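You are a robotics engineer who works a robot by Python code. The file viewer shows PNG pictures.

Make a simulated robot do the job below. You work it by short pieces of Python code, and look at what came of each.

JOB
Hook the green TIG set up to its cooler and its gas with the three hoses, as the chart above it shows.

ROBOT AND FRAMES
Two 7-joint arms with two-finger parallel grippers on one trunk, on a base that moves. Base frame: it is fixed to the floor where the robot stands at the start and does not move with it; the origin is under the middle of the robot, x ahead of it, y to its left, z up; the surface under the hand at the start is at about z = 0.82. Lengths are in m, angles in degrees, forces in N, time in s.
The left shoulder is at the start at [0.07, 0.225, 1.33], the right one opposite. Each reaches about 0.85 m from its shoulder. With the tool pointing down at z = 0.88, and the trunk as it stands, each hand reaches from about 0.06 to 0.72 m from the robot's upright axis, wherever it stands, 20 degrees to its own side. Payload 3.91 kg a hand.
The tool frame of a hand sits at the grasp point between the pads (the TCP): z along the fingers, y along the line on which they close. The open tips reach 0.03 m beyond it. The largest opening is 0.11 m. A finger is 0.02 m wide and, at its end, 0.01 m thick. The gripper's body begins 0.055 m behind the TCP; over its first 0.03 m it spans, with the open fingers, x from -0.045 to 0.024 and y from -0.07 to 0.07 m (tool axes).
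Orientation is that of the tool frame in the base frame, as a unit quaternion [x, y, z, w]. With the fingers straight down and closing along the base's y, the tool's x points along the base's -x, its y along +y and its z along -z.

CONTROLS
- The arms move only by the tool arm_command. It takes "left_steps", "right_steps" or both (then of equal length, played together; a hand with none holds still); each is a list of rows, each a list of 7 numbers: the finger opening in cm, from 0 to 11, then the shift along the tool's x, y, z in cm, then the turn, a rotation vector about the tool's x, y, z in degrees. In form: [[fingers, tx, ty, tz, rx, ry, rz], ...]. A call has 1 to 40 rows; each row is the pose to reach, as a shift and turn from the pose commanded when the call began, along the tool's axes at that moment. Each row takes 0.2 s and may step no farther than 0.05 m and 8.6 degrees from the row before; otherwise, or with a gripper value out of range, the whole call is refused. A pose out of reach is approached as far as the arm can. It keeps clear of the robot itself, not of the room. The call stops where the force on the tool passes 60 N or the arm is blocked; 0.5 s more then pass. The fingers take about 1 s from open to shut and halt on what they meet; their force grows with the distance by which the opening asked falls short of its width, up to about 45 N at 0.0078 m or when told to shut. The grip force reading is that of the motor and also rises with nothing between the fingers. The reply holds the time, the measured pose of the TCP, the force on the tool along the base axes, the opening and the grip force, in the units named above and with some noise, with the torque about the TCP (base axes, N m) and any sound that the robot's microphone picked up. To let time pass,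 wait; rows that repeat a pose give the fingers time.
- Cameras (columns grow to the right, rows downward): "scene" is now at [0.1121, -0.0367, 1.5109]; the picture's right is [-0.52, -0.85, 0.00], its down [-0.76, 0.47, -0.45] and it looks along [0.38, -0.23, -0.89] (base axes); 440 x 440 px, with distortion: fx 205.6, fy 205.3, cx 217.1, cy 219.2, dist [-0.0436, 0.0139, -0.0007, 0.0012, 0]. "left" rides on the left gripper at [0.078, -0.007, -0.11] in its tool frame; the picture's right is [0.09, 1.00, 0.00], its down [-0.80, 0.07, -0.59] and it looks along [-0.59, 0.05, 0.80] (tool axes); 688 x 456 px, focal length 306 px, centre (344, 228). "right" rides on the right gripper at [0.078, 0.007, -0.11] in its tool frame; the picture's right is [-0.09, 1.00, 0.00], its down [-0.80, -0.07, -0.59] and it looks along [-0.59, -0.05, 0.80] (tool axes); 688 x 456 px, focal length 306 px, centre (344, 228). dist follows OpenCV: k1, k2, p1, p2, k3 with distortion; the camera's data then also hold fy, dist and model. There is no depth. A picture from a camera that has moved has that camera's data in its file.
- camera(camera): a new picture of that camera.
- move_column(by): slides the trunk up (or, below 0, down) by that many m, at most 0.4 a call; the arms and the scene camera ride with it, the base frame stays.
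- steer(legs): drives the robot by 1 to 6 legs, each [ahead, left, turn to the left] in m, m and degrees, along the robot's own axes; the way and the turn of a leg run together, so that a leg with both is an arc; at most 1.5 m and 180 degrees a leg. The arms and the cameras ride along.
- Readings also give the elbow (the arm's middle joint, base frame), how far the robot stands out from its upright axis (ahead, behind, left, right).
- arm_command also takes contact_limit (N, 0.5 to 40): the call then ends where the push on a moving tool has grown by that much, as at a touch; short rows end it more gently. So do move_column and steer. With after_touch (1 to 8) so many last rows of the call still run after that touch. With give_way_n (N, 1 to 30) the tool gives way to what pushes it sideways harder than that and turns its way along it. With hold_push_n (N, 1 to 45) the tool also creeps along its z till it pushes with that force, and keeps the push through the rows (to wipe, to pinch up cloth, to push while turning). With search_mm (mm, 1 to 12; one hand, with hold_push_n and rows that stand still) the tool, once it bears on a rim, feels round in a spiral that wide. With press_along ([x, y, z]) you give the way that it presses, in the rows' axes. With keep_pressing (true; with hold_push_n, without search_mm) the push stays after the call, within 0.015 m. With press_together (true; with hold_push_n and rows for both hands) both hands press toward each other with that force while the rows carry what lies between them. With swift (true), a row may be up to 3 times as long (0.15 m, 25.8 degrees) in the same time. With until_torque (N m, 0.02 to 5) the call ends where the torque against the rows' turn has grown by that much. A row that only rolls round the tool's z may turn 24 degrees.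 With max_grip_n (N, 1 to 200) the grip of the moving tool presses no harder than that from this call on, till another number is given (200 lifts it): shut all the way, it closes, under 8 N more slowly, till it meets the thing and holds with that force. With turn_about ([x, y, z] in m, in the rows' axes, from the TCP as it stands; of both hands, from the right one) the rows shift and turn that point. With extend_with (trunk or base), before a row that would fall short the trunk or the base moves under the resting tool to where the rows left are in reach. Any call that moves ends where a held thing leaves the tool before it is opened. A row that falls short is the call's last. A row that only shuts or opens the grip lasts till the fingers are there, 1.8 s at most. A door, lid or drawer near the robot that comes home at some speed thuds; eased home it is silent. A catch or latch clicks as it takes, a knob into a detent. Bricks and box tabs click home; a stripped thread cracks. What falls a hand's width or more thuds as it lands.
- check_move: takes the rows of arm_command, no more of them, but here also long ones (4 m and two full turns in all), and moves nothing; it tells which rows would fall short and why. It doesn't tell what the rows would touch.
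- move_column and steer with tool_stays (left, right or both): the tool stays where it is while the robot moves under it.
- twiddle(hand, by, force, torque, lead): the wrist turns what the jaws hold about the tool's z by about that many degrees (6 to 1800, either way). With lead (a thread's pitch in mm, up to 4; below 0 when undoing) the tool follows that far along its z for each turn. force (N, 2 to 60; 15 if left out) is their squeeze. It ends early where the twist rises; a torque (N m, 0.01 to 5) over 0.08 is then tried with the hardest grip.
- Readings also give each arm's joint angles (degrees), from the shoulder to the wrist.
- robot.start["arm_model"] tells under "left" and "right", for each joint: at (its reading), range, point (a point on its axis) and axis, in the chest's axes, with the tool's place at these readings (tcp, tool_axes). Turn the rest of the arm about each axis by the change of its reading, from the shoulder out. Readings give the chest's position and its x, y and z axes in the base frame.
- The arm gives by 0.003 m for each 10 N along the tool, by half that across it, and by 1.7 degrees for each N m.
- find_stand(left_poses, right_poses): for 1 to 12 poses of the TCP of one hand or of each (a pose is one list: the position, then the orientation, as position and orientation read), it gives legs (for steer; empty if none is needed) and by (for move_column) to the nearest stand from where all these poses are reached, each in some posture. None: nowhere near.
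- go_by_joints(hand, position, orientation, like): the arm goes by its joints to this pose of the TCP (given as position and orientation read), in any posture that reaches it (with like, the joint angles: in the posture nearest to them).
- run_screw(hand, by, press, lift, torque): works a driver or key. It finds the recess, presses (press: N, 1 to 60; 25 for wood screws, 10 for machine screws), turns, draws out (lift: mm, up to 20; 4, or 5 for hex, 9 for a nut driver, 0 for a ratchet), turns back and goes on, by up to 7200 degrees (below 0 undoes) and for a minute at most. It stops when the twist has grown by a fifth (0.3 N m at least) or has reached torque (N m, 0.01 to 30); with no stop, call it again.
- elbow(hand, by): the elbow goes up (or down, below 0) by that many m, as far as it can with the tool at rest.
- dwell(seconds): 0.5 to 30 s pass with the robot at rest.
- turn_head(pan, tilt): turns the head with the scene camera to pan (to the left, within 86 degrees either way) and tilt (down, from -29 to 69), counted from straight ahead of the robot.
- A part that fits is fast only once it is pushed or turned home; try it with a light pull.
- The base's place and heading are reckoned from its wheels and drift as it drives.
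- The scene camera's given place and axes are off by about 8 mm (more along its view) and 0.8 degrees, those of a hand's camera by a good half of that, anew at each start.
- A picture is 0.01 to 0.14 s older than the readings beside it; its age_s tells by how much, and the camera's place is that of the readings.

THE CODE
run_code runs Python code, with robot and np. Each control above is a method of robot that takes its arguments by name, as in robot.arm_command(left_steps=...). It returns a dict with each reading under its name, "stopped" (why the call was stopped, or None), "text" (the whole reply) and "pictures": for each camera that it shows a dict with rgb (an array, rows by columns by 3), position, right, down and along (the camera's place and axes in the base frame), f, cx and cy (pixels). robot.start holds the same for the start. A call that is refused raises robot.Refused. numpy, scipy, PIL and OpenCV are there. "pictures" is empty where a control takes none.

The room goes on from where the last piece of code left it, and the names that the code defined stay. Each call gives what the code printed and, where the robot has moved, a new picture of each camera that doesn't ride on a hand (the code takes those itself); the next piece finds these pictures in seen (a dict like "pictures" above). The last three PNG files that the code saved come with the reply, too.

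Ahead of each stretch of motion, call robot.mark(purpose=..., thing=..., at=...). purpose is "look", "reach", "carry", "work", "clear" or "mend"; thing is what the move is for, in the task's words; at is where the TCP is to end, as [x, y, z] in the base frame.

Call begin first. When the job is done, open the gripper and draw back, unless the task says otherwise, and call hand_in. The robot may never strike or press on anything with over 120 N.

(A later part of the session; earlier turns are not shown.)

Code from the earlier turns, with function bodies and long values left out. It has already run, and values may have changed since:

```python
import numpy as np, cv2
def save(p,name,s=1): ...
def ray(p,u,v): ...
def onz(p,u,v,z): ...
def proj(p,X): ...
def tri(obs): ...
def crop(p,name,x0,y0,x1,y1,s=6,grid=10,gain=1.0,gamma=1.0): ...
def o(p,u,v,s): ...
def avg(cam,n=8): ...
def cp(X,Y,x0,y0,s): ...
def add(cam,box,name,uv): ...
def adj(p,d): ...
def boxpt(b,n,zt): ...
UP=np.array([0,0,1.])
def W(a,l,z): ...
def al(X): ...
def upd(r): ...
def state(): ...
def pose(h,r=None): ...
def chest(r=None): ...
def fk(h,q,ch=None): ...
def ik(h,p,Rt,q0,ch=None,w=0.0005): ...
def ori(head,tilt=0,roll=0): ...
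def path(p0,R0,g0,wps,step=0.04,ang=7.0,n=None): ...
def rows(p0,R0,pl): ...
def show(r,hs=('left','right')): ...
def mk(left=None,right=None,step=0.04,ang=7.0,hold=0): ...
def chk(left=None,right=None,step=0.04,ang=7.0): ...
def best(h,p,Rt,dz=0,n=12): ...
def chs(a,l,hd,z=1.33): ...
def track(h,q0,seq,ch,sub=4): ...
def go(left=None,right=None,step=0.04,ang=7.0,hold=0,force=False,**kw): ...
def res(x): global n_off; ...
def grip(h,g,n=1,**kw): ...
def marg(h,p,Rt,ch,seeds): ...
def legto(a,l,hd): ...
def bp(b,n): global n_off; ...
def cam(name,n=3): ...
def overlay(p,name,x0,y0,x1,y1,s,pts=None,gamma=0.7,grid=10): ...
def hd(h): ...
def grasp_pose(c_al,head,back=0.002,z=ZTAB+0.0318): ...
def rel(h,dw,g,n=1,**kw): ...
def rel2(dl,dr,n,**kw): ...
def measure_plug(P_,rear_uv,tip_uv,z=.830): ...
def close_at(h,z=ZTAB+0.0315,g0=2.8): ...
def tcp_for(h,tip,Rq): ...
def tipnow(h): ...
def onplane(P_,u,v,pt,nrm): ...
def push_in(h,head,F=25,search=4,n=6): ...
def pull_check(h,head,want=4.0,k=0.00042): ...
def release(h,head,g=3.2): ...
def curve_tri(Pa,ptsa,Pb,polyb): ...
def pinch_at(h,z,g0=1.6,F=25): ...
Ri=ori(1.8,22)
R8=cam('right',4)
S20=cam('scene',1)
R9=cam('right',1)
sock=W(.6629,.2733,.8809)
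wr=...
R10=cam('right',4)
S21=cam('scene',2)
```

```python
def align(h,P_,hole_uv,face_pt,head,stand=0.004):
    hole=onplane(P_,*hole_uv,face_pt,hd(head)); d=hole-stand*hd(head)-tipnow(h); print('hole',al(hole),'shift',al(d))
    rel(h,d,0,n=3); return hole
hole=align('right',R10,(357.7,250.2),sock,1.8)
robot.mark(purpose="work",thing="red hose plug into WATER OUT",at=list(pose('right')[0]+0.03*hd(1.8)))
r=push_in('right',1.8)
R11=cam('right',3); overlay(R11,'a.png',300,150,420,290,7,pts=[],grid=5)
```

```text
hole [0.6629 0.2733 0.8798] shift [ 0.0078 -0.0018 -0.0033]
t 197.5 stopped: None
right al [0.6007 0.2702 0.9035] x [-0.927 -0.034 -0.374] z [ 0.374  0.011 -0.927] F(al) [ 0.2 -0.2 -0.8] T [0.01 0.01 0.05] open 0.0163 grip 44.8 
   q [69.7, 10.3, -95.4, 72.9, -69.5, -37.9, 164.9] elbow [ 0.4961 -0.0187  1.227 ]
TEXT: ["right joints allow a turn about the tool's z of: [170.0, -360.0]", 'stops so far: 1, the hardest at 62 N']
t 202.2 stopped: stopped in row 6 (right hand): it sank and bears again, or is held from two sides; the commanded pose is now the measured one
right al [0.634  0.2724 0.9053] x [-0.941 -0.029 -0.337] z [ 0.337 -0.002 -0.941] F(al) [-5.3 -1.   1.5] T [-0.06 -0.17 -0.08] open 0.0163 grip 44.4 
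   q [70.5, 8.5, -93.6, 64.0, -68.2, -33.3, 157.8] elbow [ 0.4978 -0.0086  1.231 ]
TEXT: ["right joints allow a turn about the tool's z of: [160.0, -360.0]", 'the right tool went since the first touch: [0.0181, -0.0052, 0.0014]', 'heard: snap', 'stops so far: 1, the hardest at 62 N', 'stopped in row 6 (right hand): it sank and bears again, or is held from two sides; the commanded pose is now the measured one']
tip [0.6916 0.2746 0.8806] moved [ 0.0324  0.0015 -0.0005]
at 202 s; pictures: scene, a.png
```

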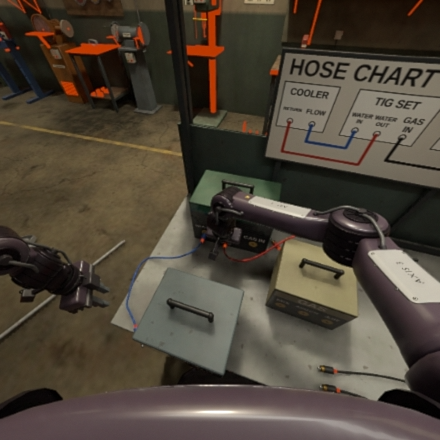

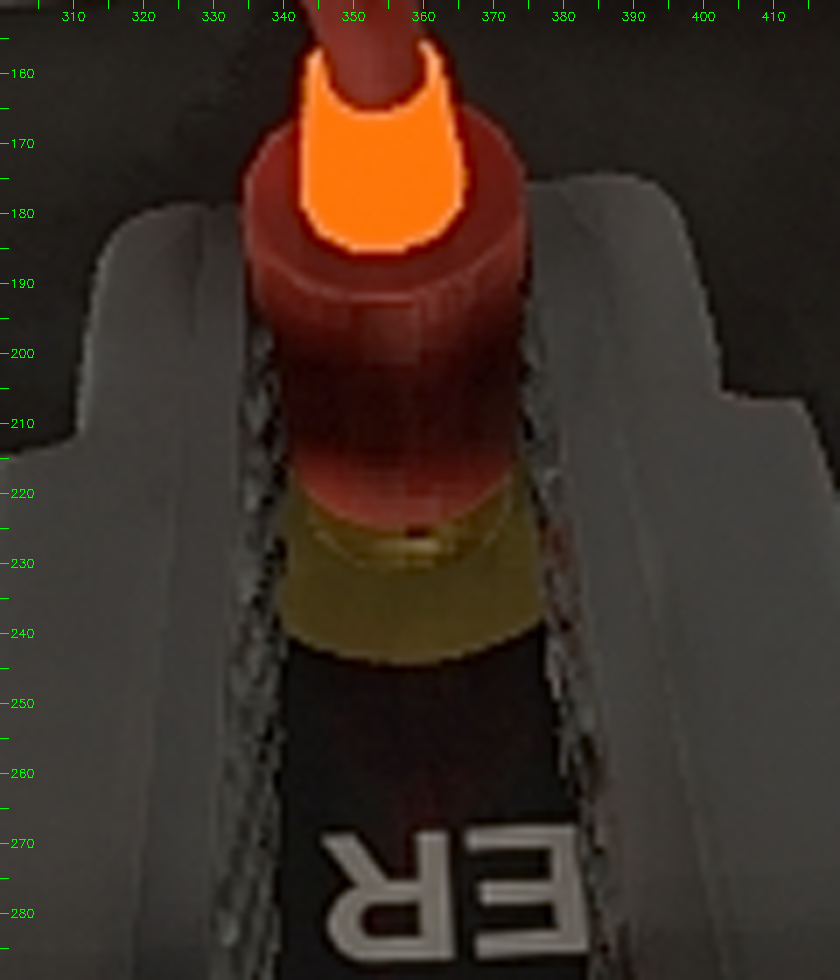

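```python
r=pull_check('right',1.8,want=4.5,k=0.00048)
assert np.array(r['right_wrist_force'])@hd(1.8)>2
robot.mark(purpose="clear",thing="red hose plug in WATER OUT",at=list(W(.59,.2,1.04)))
r=release('right',1.8)
r=go(right=[(W(.618,.271,.95),ori(3,20),3.2),(W(.595,.23,1.02),ori(12,18),3.2),(W(.60,.15,1.075),ori(30,10),3.2)],step=0.03)
R12=cam('right',3); overlay(R12,'a.png',0,0,688,320,1.7,pts=[],grid=20)
S22=cam('scene',4); overlay(S22,'b.png',190,190,430,370,4.6,pts=[])
```

```text
t 203.1 stopped: None
right al [0.6338 0.2724 0.9051] x [-0.938 -0.028 -0.344] z [ 0.344  0.002 -0.939] F(al) [3.9 0.5 1.3] T [-0.03 -0.24  0.01] open 0.0163 grip 44.3 
   q [70.4, 8.8, -93.6, 64.6, -68.2, -33.9, 158.2] elbow [ 0.4964 -0.0112  1.231 ]
TEXT: ["right joints allow a turn about the tool's z of: [160.0, -360.0]", 'stops so far: 1, the hardest at 62 N']
pull 0.0047 moved [-0.0002  0.     -0.0002]
t 204.0 stopped: None
right al [0.6334 0.2701 0.9048] x [-0.941 -0.028 -0.336] z [ 0.336  0.006 -0.942] F(al) [ 0.5 -0.1 -0.7] T [ 0.   -0.04 -0.01] open 0.0322 grip 0.1 
   q [70.3, 9.1, -93.4, 64.8, -68.2, -33.4, 158.0] elbow [ 0.4953 -0.0124  1.2302]
TEXT: ["right joints allow a turn about the tool's z of: [160.0, -360.0]", 'stops so far: 1, the hardest at 62 N']
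t 206.4 stopped: None
right al [0.599  0.1535 1.0742] x [-0.852 -0.492 -0.176] z [ 0.151  0.09  -0.984] F(al) [-0.  -0.9  0.4] T [0.03 0.   0.01] open 0.0322 grip 0.1 
   q [103.1, 36.5, -105.9, 104.5, -73.7, -0.2, 145.8] elbow [ 0.5073 -0.1525  1.3871]
TEXT: ["right joints allow a turn about the tool's z of: [30.0, -330.0]", 'stops so far: 1, the hardest at 62 N']
at 206 s; pictures: scene, a.png, b.png
```

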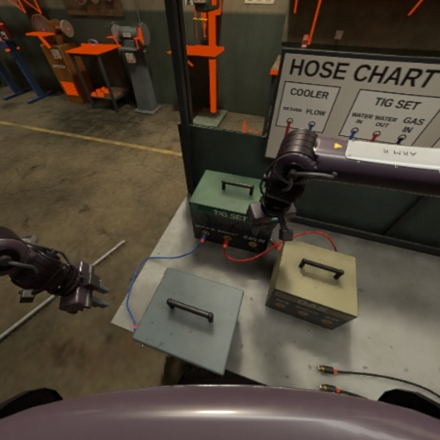

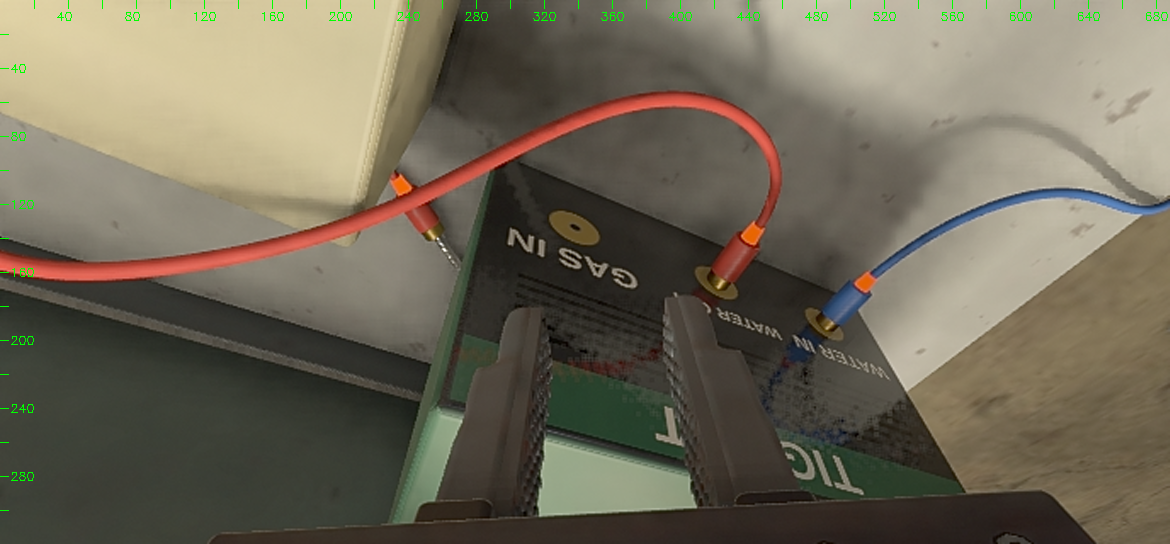

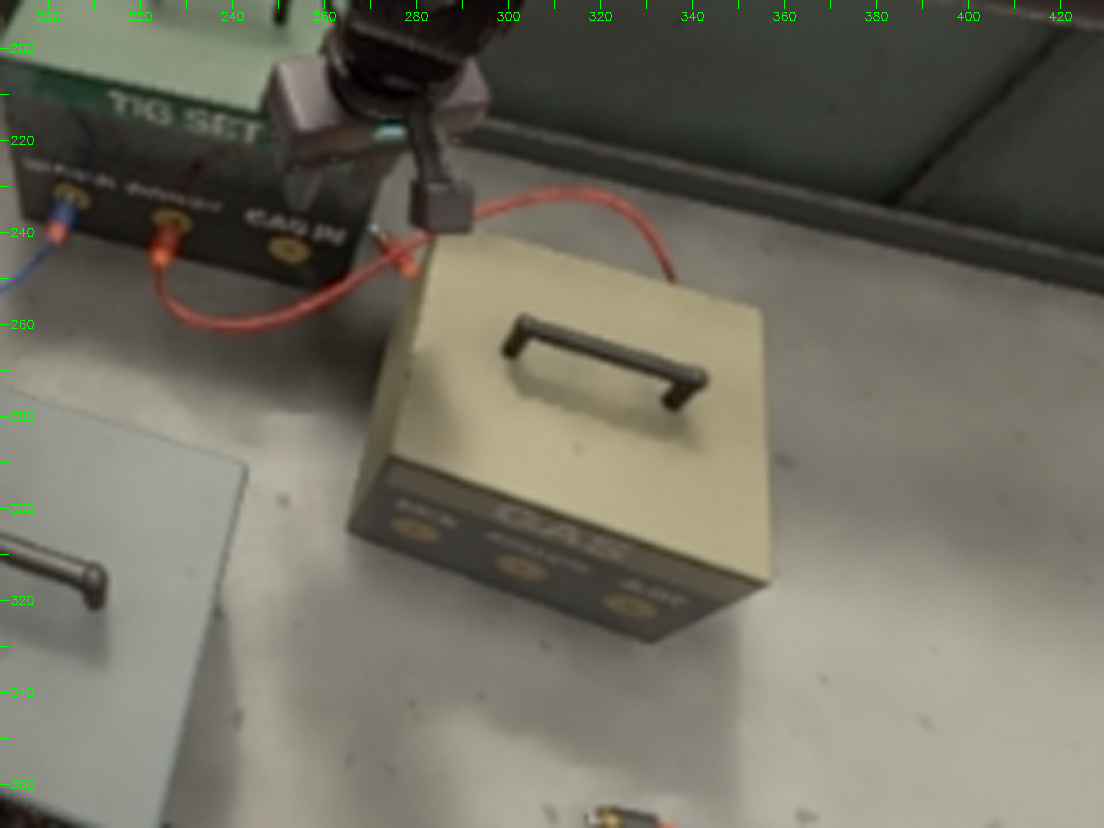

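```python
overlay(R12,'a.png',200,80,310,180,9,pts=[],grid=5)
polyS=[cp(X,Y,190,190,4.6) for X,Y in [(161,258),(161,290),(180,313),(225,325),(280,318),(330,292),(380,258),(430,235),(480,213),(530,197),(575,191),(615,203),(648,235),(672,280)]]
curve_tri(R12,[cp(X,Y,0,0,1.7) for X,Y in [(755,232),(775,175),(750,125),(680,98),(600,112),(520,148),(430,192),(340,228),(240,256),(130,271),(10,264)]],S22,polyS)
measure_plug(R12,cp(407,193,0,0,1.7),cp(460,268,0,0,1.7))
print(al(onz(S22,*cp(410,268,190,190,4.6),.83)),al(onz(S22,*cp(378,231,190,190,4.6),.83)))
print('gas tBL',al(onz(R12,*cp(353,245,0,0,1.7),.975)))
```

```text
[0.62  0.269 0.888] 0.3
[0.588 0.258 0.887] 0.3
[0.571 0.226 0.895] 0.1
[0.572 0.184 0.91 ] 0.1
[0.588 0.152 0.926] 0.1
[0.608 0.124 0.946] 0.0
[0.634 0.096 0.96 ] 0.1
[0.677 0.061 0.945] 0.2
[0.706 0.021 0.952] 0.0
[ 0.75  -0.035  0.939] 0.4
[ 0.666 -0.006  1.032] 0.0
rear [0.7147 0.0721 0.83  ] tip [0.7577 0.1194 0.83  ] len 0.0639 head 47.8
[0.7121 0.0668 0.83  ] [0.7428 0.0996 0.83  ]
gas tBL [0.6609 0.0733 0.975 ]
at 206 s; pictures: a.png
```

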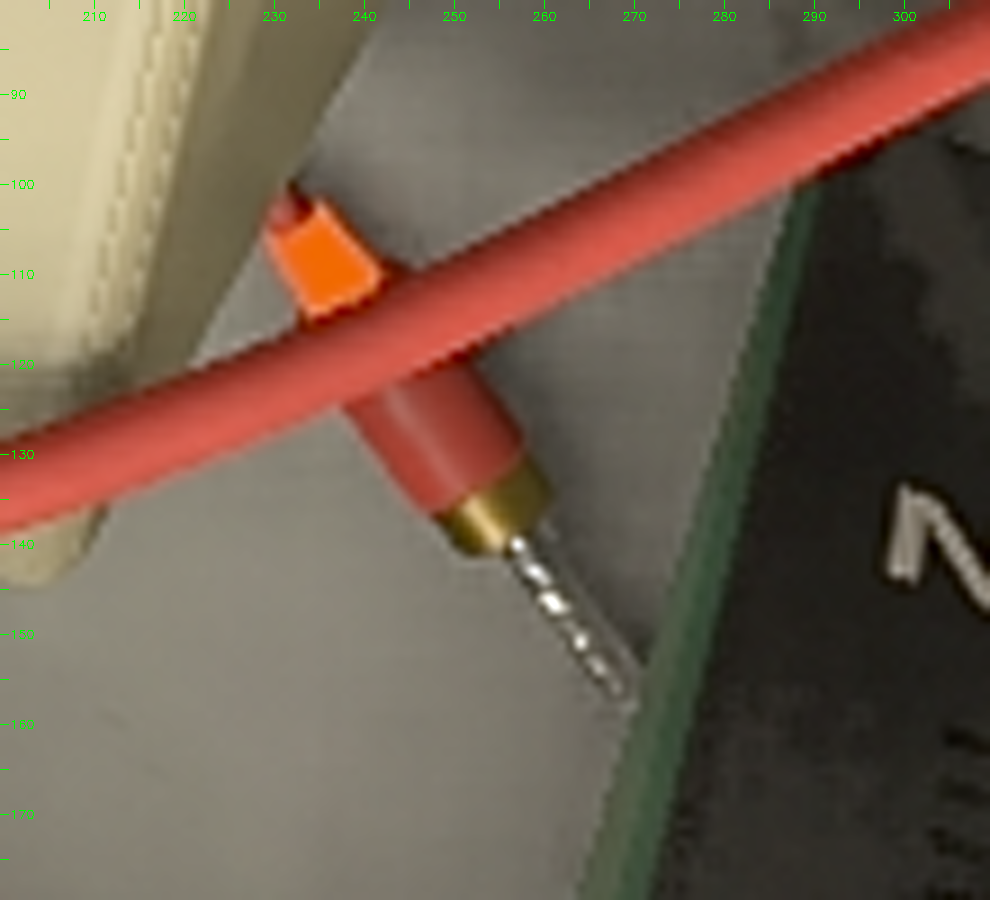

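```python
robot.mark(purpose="reach",thing="red hose, loop behind the gas box",at=list(W(.75,-.12,.92)))
r=go(right=[(W(.66,0.0,1.11),ori(70,15),3.2),(W(.745,-.15,1.04),ori(100,24),3.2)],step=0.035)
R13=cam('right',3); overlay(R13,'a.png',100,0,600,320,2.3,pts=[],grid=20)
```

```text
t 209.6 stopped: None
right al [ 0.7444 -0.1547  1.0456] x [ 0.155 -0.903 -0.4  ] z [-0.073  0.393 -0.917] F(al) [-0.7  0.3 -0.4] T [-0.02  0.02  0.04] open 0.0322 grip 0.1 
   q [103.8, 55.9, -128.0, 55.2, -67.5, 44.7, 11.1] elbow [ 0.4661 -0.2436  1.3648]
TEXT: ["right joints allow a turn about the tool's z of: [170.0, -190.0]", 'stops so far: 1, the hardest at 62 N']
at 210 s; pictures: scene, a.png
```

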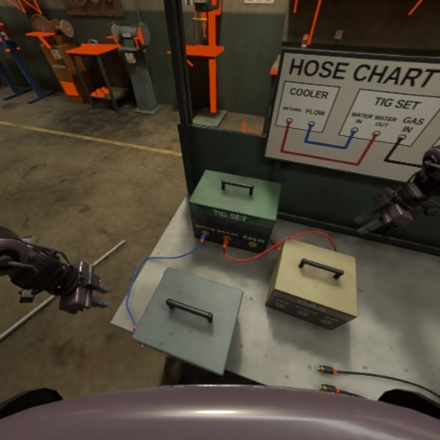

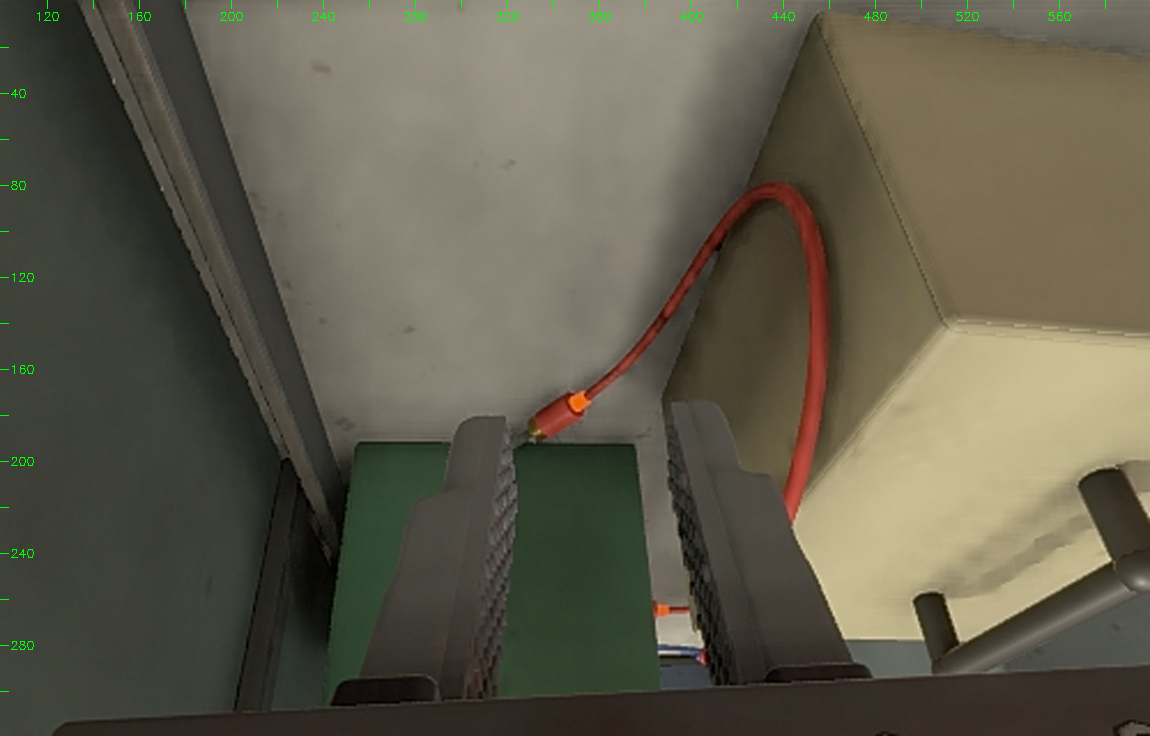

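```python
S23=cam('scene',8); overlay(S23,'b.png',210,205,360,295,7,pts=[])
ptsR=[cp(X,Y,100,0,2.3) for X,Y in [(793,515),(808,450),(818,380),(820,300),(812,240),(795,200),(772,189),(745,203),(715,240),(675,300),(635,355),(592,393)]]
polyS=[cp(X,Y,190,190,4.6) for X,Y in [(330,292),(380,258),(430,235),(480,213),(530,197),(575,191),(615,203),(648,235),(672,280)]]
curve_tri(R13,ptsR,S22,polyS)
print('--'); curve_tri(S22,polyS[2:],R13,ptsR)
print('--'); curve_tri(R12,[cp(X,Y,0,0,1.7) for X,Y in [(340,228),(240,256),(130,271),(10,264)]],R13,ptsR)
print('gas tBR',al(onz(R13,*cp(950,325,100,0,2.3),.975)),'bBR',al(onz(R13,*cp(822,15,100,0,2.3),.821)))
```

```text
[ 0.665 -0.072  0.993] 0.1
[ 0.662 -0.086  0.977] 0.1
[ 0.661 -0.1    0.96 ] 2.6
[ 0.662 -0.116  0.941] 7.0
[ 0.666 -0.127  0.927] 9.4
[ 0.671 -0.132  0.916] 10.1
[ 0.678 -0.133  0.912] 9.0
[ 0.685 -0.128  0.912] 6.3
[ 0.693 -0.119  0.919] 2.3
[ 0.704 -0.104  0.931] 0.1
[ 0.716 -0.09   0.942] 0.1
[ 0.729 -0.075  0.946] 0.1
--
[0.634 0.078 0.987] 64.1
[0.65  0.05  1.005] 71.7
[0.661 0.022 1.021] 78.1
[ 0.665 -0.004  1.033] 80.5
[ 0.66  -0.028  1.037] 73.9
[ 0.644 -0.051  1.032] 64.3
[ 0.621 -0.069  1.021] 74.0
--
[0.733 0.043 0.867] 21.3
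[0.745 0.003 0.908] 31.4
[ 0.749 -0.034  0.94 ] 35.5
[ 0.746 -0.07   0.96 ] 27.4
gas tBR [ 0.6437 -0.1391  0.975 ] bBR [ 0.6455 -0.142   0.821 ]
at 210 s; pictures: b.png
```

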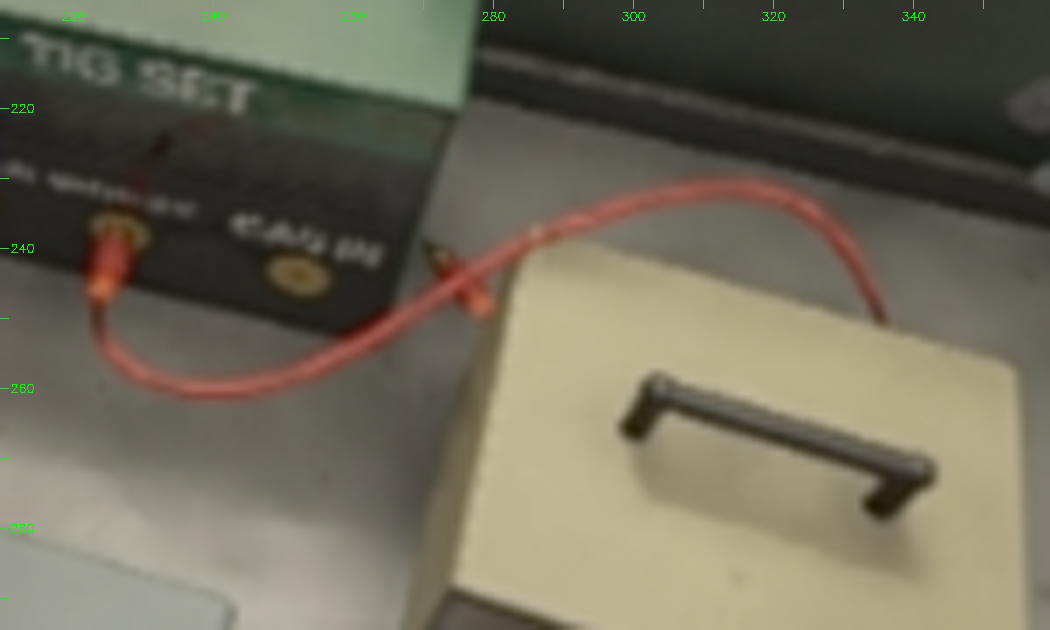

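```python
Pp=W(.667,-.066,.999); Rp=ori(90,30); gp=Pp-0.02*Rp.apply([0,0,1]); pre=gp-0.05*Rp.apply([0,0,1]); print(al(gp),al(pre))
r=go(right=[(W(.70,-.125,1.068),ori(94,28),3.2),(pre,Rp,3.2)],step=0.025)
R14=cam('right',3); overlay(R14,'a.png',230,40,480,300,4,pts=[Pp,W(.665,-.004,1.033),W(.662,-.086,.977)],grid=10)
```

```text
[ 0.667  -0.076   1.0163] [ 0.667  -0.101   1.0596]
t 211.8 stopped: None
right al [ 0.6678 -0.0985  1.0564] x [-0.    -0.866 -0.501] z [-0.001  0.501 -0.866] F(al) [0.5 0.8 0.6] T [-0.01  0.03 -0.04] open 0.0322 grip 0.0 
   q [105.3, 77.5, -115.8, 89.7, -62.4, 29.0, 34.7] elbow [ 0.3903 -0.3206  1.346 ]
TEXT: ["right joints allow a turn about the tool's z of: [140.0, -210.0]", 'stops so far: 1, the hardest at 62 N']
at 212 s; pictures: scene, a.png
```

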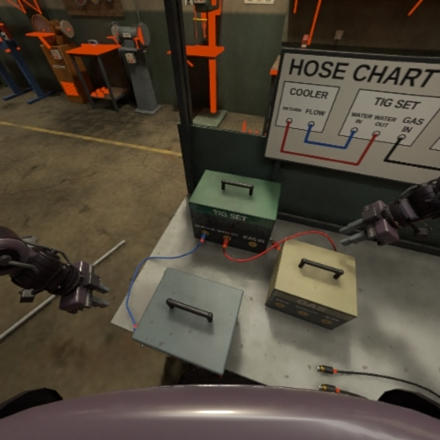

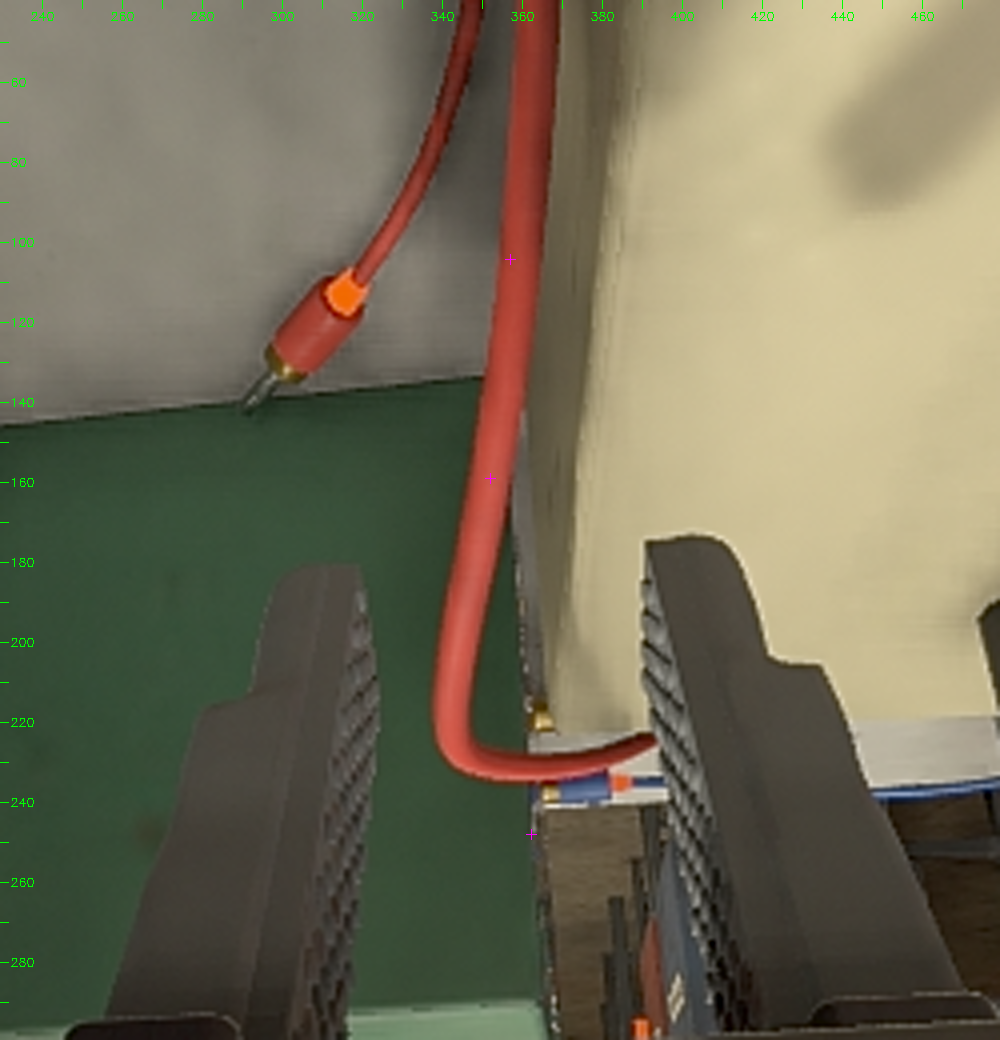

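```python
polyS=[cp(X,Y,210,205,7) for X,Y in [(540,238),(600,213),(670,193),(735,187),(790,197),(830,228),(862,275),(884,322),(900,370)]]
curve_tri(R14,[cp(X,Y,230,40,4) for X,Y in [(455,740),(455,670),(470,580),(487,480),(505,380),(520,260)]],S23,polyS)
```

```text
[ 0.677 -0.018  1.019] 0.0
[0.68  0.034 0.978] 0.1
[ 0.671 -0.056  1.01 ] 0.2
[ 0.667 -0.067  1.   ] 0.2
[ 0.664 -0.077  0.99 ] 0.2
[ 0.661 -0.087  0.979] 0.1
at 212 s; pictures: none, as the robot has not moved
```

```python
Pp=W(.668,-.066,1.001); gp=Pp-0.019*Rp.apply([0,0,1])
r=go(right=[(gp,Rp,2.4)],step=0.02)
r=grip('right',0,max_grip_n=25)
assert r['right_opening']>0.003
robot.mark(purpose="carry",thing="red hose's free end into the open",at=list(W(.30,.09,.9)))
wr=[(W(.675,-.03,1.09),ori(92,22),0),(W(.675,.06,1.17),ori(98,8),0),(W(.665,.135,1.225),ori(102,0),0)]
chk(right=wr)
r=go(right=wr,step=0.02,ang=5)
S24=cam('scene',1); overlay(S24,'b.png',190,130,390,320,5,pts=[])
R15=cam('right',1); overlay(R15,'a.png',0,0,688,320,1.7,pts=[],grid=20)
```

```text
t 213.7 stopped: None
right al [ 0.6675 -0.0759  1.0176] x [ 0.    -0.865 -0.502] z [ 0.     0.502 -0.865] F(al) [-0.4  0.2  0.6] T [0.02 0.02 0.01] open 0.0245 grip 0.0 
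   q [98.8, 74.6, -116.1, 89.9, -54.2, 27.1, 38.0] elbow [ 0.4046 -0.313   1.3403]
TEXT: ["right joints allow a turn about the tool's z of: [130.0, -210.0]", 'stops so far: 1, the hardest at 62 N']
t 215.6 stopped: None
right al [ 0.6679 -0.0757  1.0171] x [ 0.001 -0.864 -0.504] z [ 0.004  0.504 -0.864] F(al) [-0.6  0.3  0.4] T [0.04 0.01 0.  ] open 0.0052 grip 28.5 
   q [98.6, 74.6, -115.9, 89.8, -53.9, 27.0, 38.0] elbow [ 0.4039 -0.3118  1.3372]
TEXT: ["right joints allow a turn about the tool's z of: [130.0, -210.0]", 'stops so far: 1, the hardest at 62 N']
10 rows; every row is in reach
t 220.2 stopped: None
right al [0.665  0.1367 1.2247] x [ 0.213 -0.977  0.006] z [ 0.002 -0.005 -1.   ] F(al) [ 0.3 -0.5  0. ] T [ 0.01  0.01 -0.02] open 0.0052 grip 27.7 
   q [130.9, 20.6, -128.4, 80.2, -76.2, 40.6, 57.5] elbow [ 0.4629 -0.0881  1.5133]
TEXT: ["right joints allow a turn about the tool's z of: [110.0, -240.0]", 'stops so far: 1, the hardest at 62 N']
at 220 s; pictures: scene, b.png, a.png
```

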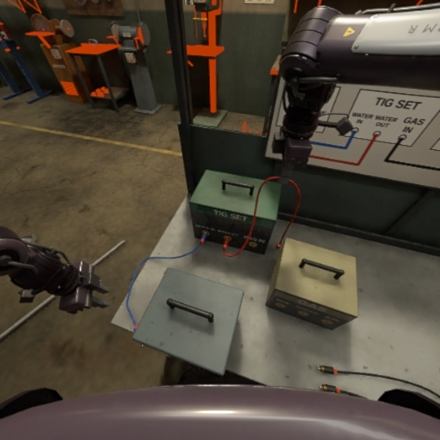

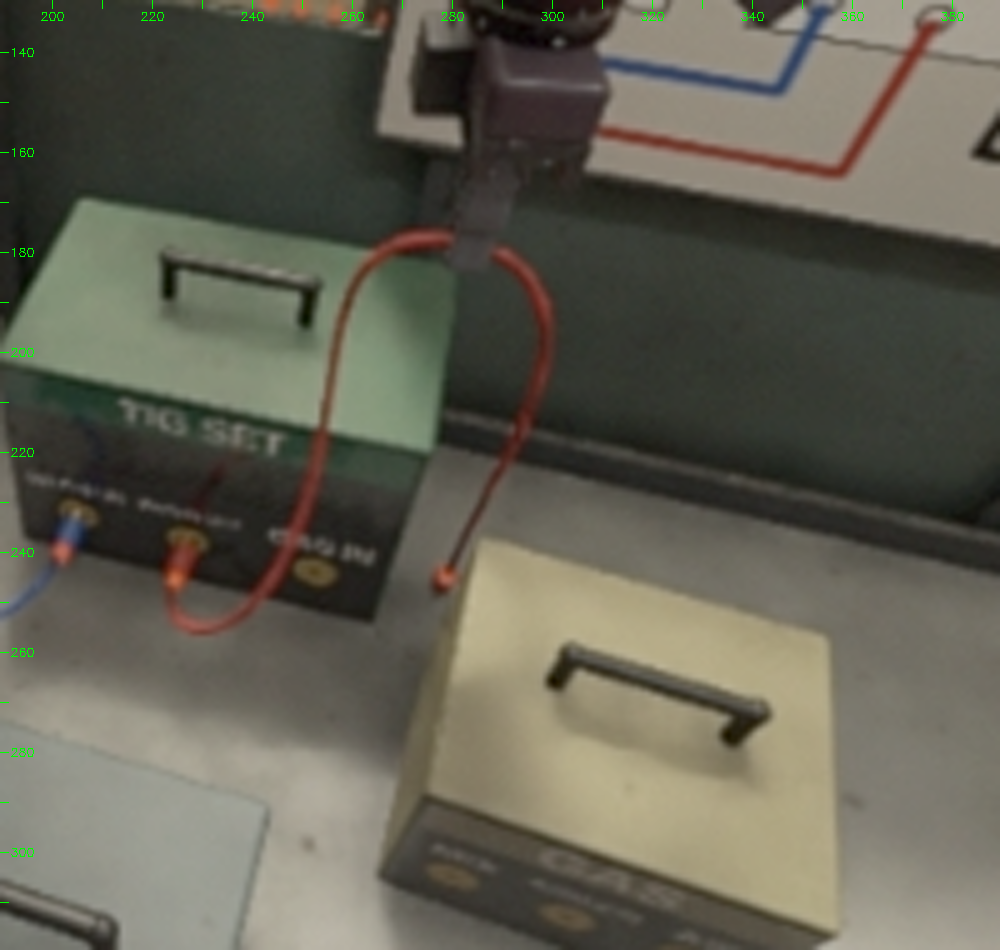

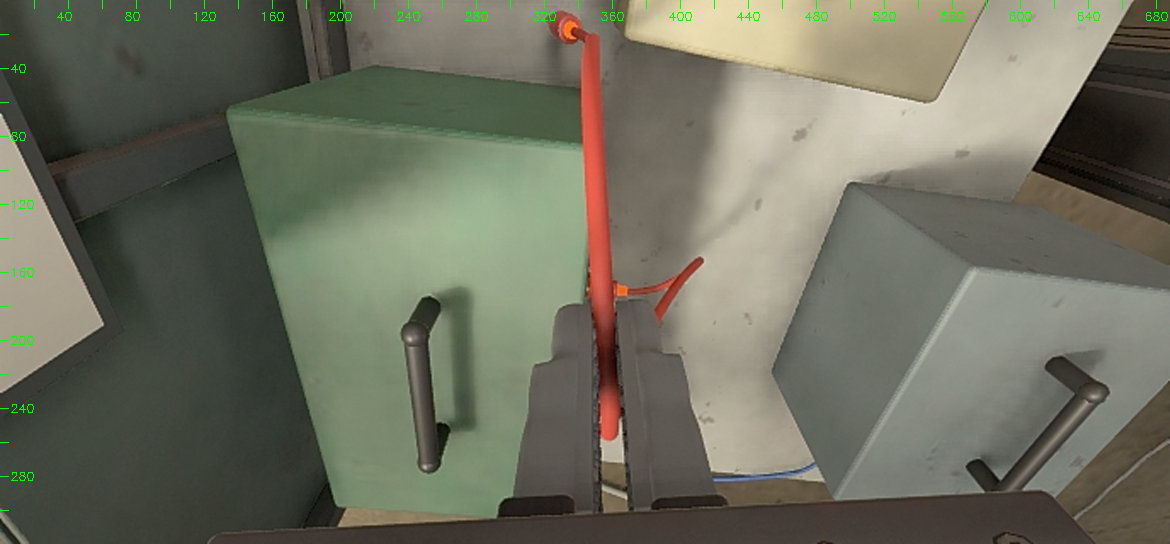

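```python
X,e=tri([(S24,*cp(443,578,190,130,5)),(R15,*cp(568,31,0,0,1.7))]); print(al(X),e)
wr1=[(W(.645,.155,1.23),ori(100,0),0),(W(.595,.185,1.23),ori(98,0),0),(W(.555,.235,1.225),ori(98,0),0)]
wr2=[(W(.545,.24,1.17),ori(98,0),0),(W(.49,.185,1.11),ori(100,0),0),(W(.42,.12,1.04),ori(98,0),0),(W(.35,.085,.96),ori(92,0),0),(W(.30,.08,.875),ori(90,0),0)]
chk(right=wr1+wr2)
r=go(right=wr1,step=0.015,ang=5)
S25=cam('scene',1); overlay(S25,'b.png',170,130,370,330,5,pts=[])
R16=cam('right',1); overlay(R16,'a.png',0,0,688,320,1.7,pts=[],grid=20)
```

```text
[0.6943 0.0766 0.8719] [0.0002, 0.0002]
18 rows; every row is in reach
t 223.6 stopped: None
right al [0.5548 0.2353 1.2258] x [ 0.139 -0.99  -0.003] z [-0.003  0.002 -1.   ] F(al) [ 0.2 -0.7 -0.3] T [0.01 0.03 0.01] open 0.0052 grip 28.4 
   q [133.6, 12.2, -118.6, 92.4, -70.4, 41.6, 86.9] elbow [ 0.4465 -0.044   1.5289]
TEXT: ["right joints allow a turn about the tool's z of: [90.0, -280.0]", 'stops so far: 1, the hardest at 62 N']
at 224 s; pictures: scene, b.png, a.png
```

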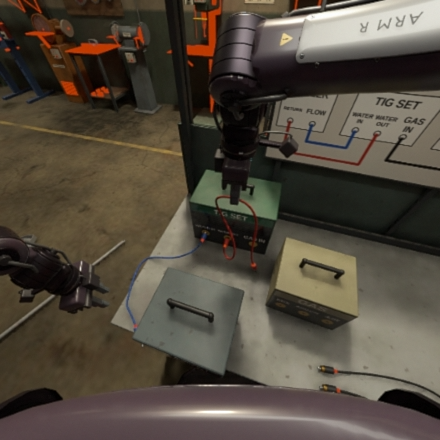

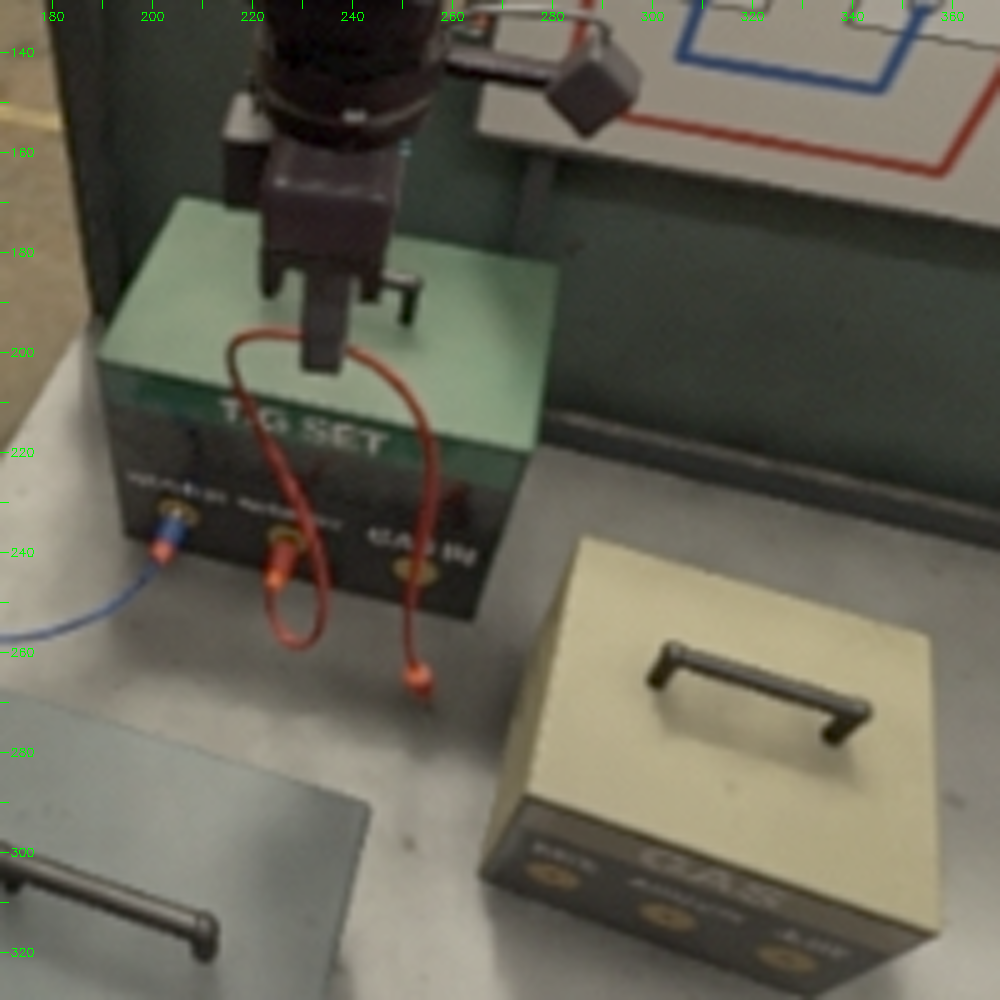

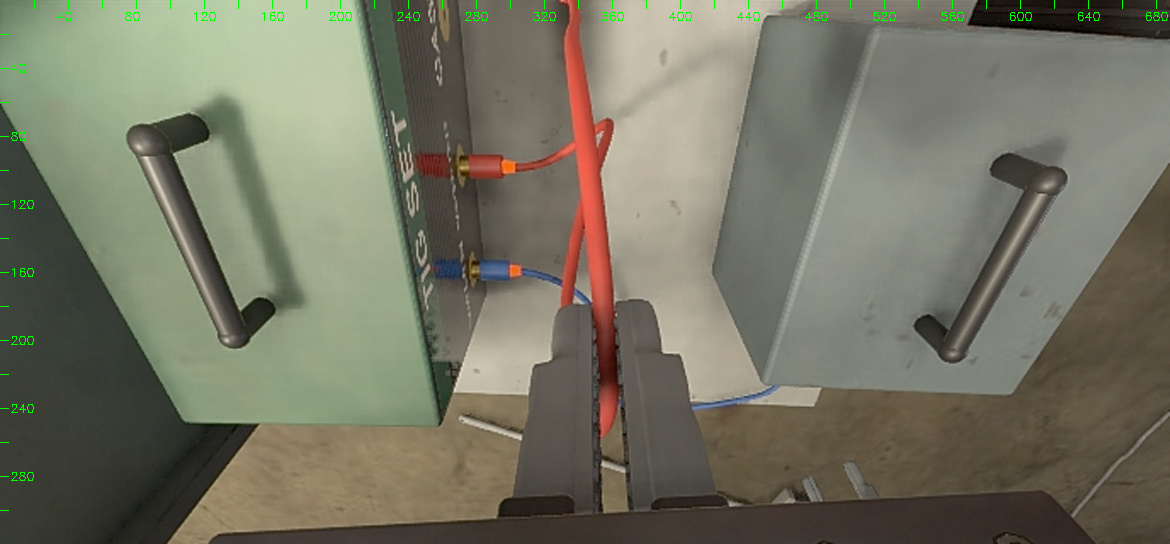

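```python
S25=cam('scene',4); overlay(S25,'b.png',235,245,285,290,18,pts=[],grid=5,gamma=0.55)
R16=cam('right',2); overlay(R16,'a.png',300,0,380,50,12,pts=[],grid=5,gamma=0.6)
print(al(onz(S25,*cp(419,676,170,130,5),.885)),al(onz(S25,*cp(428,712,170,130,5),.823)),al(onz(R16,334,0,.885)))
```

```text
[0.5753 0.151  0.885 ] [0.582  0.1371 0.823 ] [0.5783 0.1587 0.885 ]
at 224 s; pictures: b.png, a.png
```

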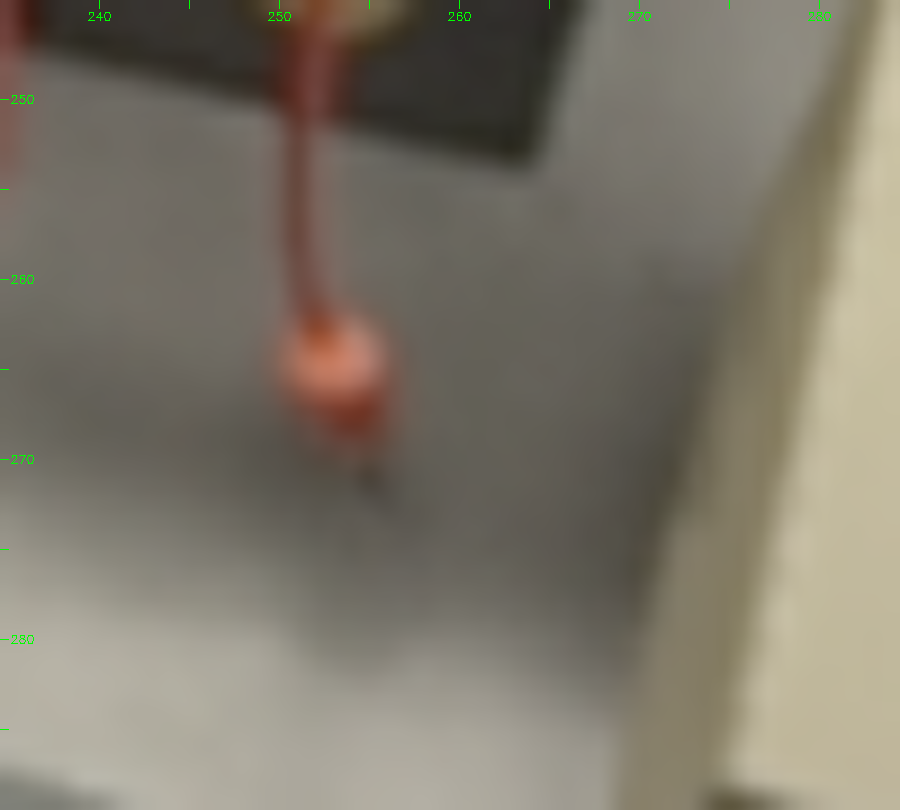

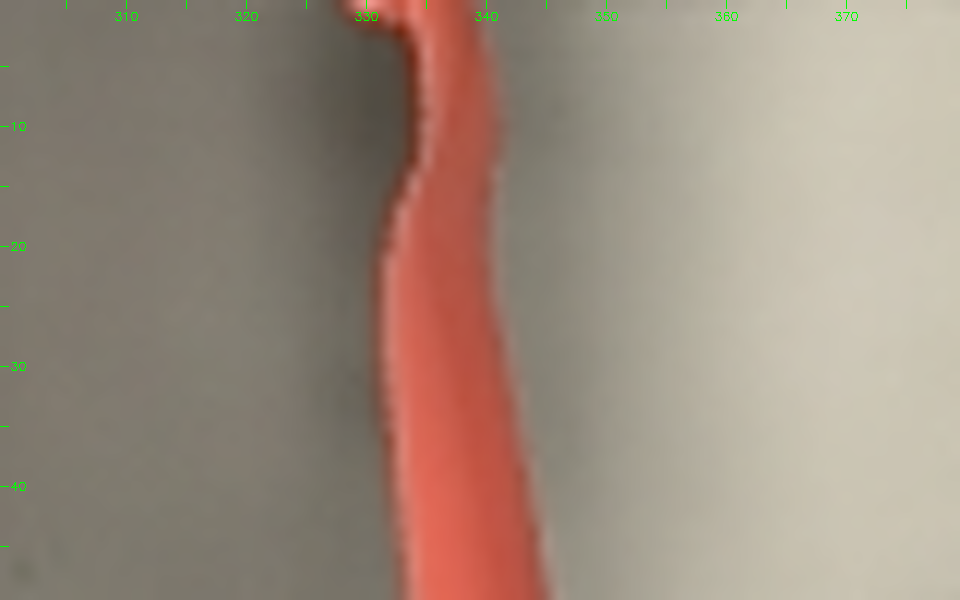

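```python
wr=[(W(.575,.275,1.248),ori(98,0),0),(W(.585,.295,1.245),ori(98,0),0),(W(.56,.25,1.195),ori(98,0),0),(W(.495,.175,1.125),ori(100,0),0),(W(.42,.11,1.05),ori(98,0),0),(W(.35,.085,.96),ori(92,0),0),(W(.30,.08,.872),ori(90,0),0)]
chk(right=wr,step=0.019)
r=go(right=wr,step=0.019,ang=5)
S26=cam('scene',2); overlay(S26,'b.png',170,200,370,400,5,pts=[])
```

```text
34 rows; every row is in reach
t 231.7 stopped: None
right al [0.2996 0.0827 0.8715] x [-0.002 -1.    -0.002] z [-0.003  0.002 -1.   ] F(al) [ 0.8  0.5 -0.8] T [ 0.06 -0.02  0.03] open 0.0052 grip 28.8 
   q [75.0, 24.6, -128.1, 127.6, -59.8, -37.2, 115.8] elbow [ 0.5073 -0.0946  1.2471]
TEXT: ["right joints allow a turn about the tool's z of: [60.0, -300.0]", 'stops so far: 1, the hardest at 62 N']
at 232 s; pictures: scene, b.png
```

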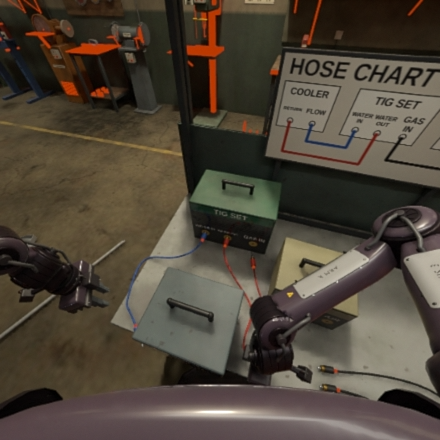

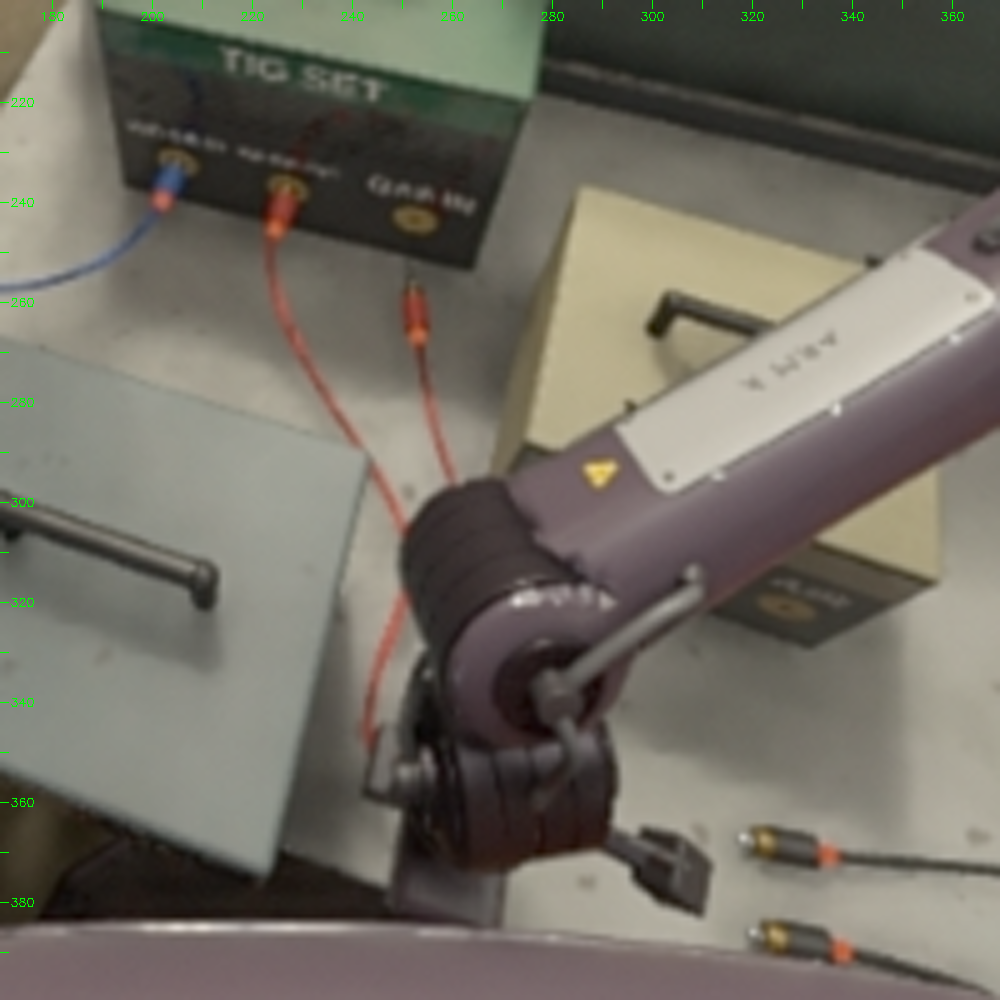

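```python
c1=onz(S26,*cp(419,337,170,200,5),.83); c2=onz(S26,*cp(413,288,170,200,5),.83); c3=onz(S26,*cp(455,480,170,200,5),.825); d=al(c2-c1); print(al(c1),al(c2),al(c3),np.degrees(np.arctan2(d[1],d[0])))
robot.mark(purpose="clear",thing="red hose loop",at=list(W(.33,.08,1.05)))
r=go(right=[(W(.30,.081,.857),ori(90,0),0)],step=0.015)
r=grip('right',2.4)
robot.mark(purpose="reach",thing="red hose's free plug",at=list(W(.61,.16,.853)))
wr=[(W(.31,.08,.97),ori(88,0),2.8),(W(.40,.10,1.08),ori(62,4),3.2),(W(.55,.16,1.05),ori(22,14),3.4),(W(.585,.165,.945),ori(8,22),3.6)]
chk(right=wr)
r=go(right=wr,step=0.035)
R17=cam('right',3); overlay(R17,'a.png',100,0,600,320,2.3,pts=[],grid=20)
```

```text
[0.5957 0.1476 0.83  ] [0.6356 0.1606 0.83  ] [0.4985 0.1011 0.825 ] 18.148304956809586
t 232.6 stopped: None
right al [0.2998 0.0788 0.8571] x [-0.002 -1.     0.003] z [ 0.005 -0.003 -1.   ] F(al) [-0.4  0.1 -0.1] T [-0.03 -0.03  0.03] open 0.0052 grip 28.7 
   q [73.2, 24.5, -129.4, 125.2, -57.8, -38.6, 113.3] elbow [ 0.5081 -0.0947  1.2389]
TEXT: ["right joints allow a turn about the tool's z of: [70.0, -290.0]", 'stops so far: 1, the hardest at 62 N']
t 233.4 stopped: None
right al [0.3    0.0789 0.8567] x [-0.002 -1.     0.004] z [ 0.002 -0.004 -1.   ] F(al) [-0.9 -0.8  0.3] T [0.02 0.02 0.01] open 0.0242 grip 0.0 
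   q [73.2, 24.4, -129.4, 125.0, -57.8, -38.4, 113.2] elbow [ 0.5073 -0.0934  1.2393]
TEXT: ["right joints allow a turn about the tool's z of: [70.0, -290.0]", 'stops so far: 1, the hardest at 62 N']
18 rows; right hand would fall short: row 5, 6, 7 (row 5: joint 4, 5 at its end (1 is at the shoulder); short by 0.017 m and 3.0 degrees; another posture of the arm reaches the last pose; with extend_with the robot looks for a place from which the rows are in reach)
NOT RUN: right hand would fall short: row 6, 7, 8 (row 6: joint 4, 5 at its end (1 is at the shoulder); short by 0.04 m and 6.0 degrees; another posture of the arm reaches the last pose; with extend_with the robot looks for a place from which the rows are in reach)
Traceback (most recent call last):
  File "code86", line 9, in <module>
    r=go(right=wr,step=0.035)
  File "code12", line 6, in go
    print('NOT RUN:',t); raise RuntimeError('check failed')
                         ^^^^^^^^^^^^^^^^^^^^^^^^^^^^^^^^^^
RuntimeError: check failed
at 234 s; pictures: scene
```

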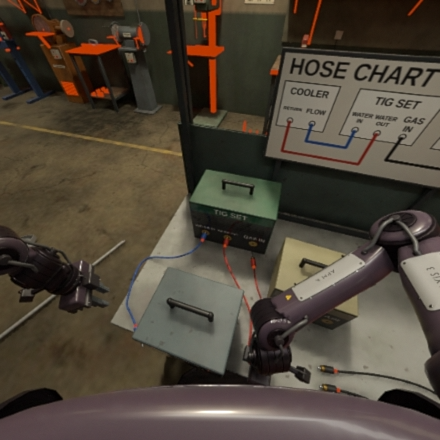

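```python
wr=[(W(.325,.08,.915),ori(88,0),2.6),(W(.39,.09,.99),ori(78,0),3.0),(W(.47,.135,1.045),ori(48,6),3.2),(W(.56,.165,1.02),ori(18,16),3.4),(W(.588,.165,.94),ori(8,22),3.6)]
r=go(right=wr,step=0.035)
R17=cam('right',3); overlay(R17,'a.png',100,0,600,320,2.3,pts=[],grid=20)
```

```text
t 237.8 stopped: None
right al [0.5895 0.1652 0.9397] x [-0.916 -0.13  -0.379] z [ 0.375  0.053 -0.925] F(al) [-0.7 -0.5 -0.3] T [ 0.01 -0.01 -0.03] open 0.0351 grip 0.0 
   q [85.1, 29.9, -111.5, 101.3, -63.0, -30.8, 169.2] elbow [ 0.5178 -0.1151  1.3006]
TEXT: ["right joints allow a turn about the tool's z of: [10.0, -360.0]", 'stops so far: 1, the hardest at 62 N']
at 238 s; pictures: scene, a.png
```

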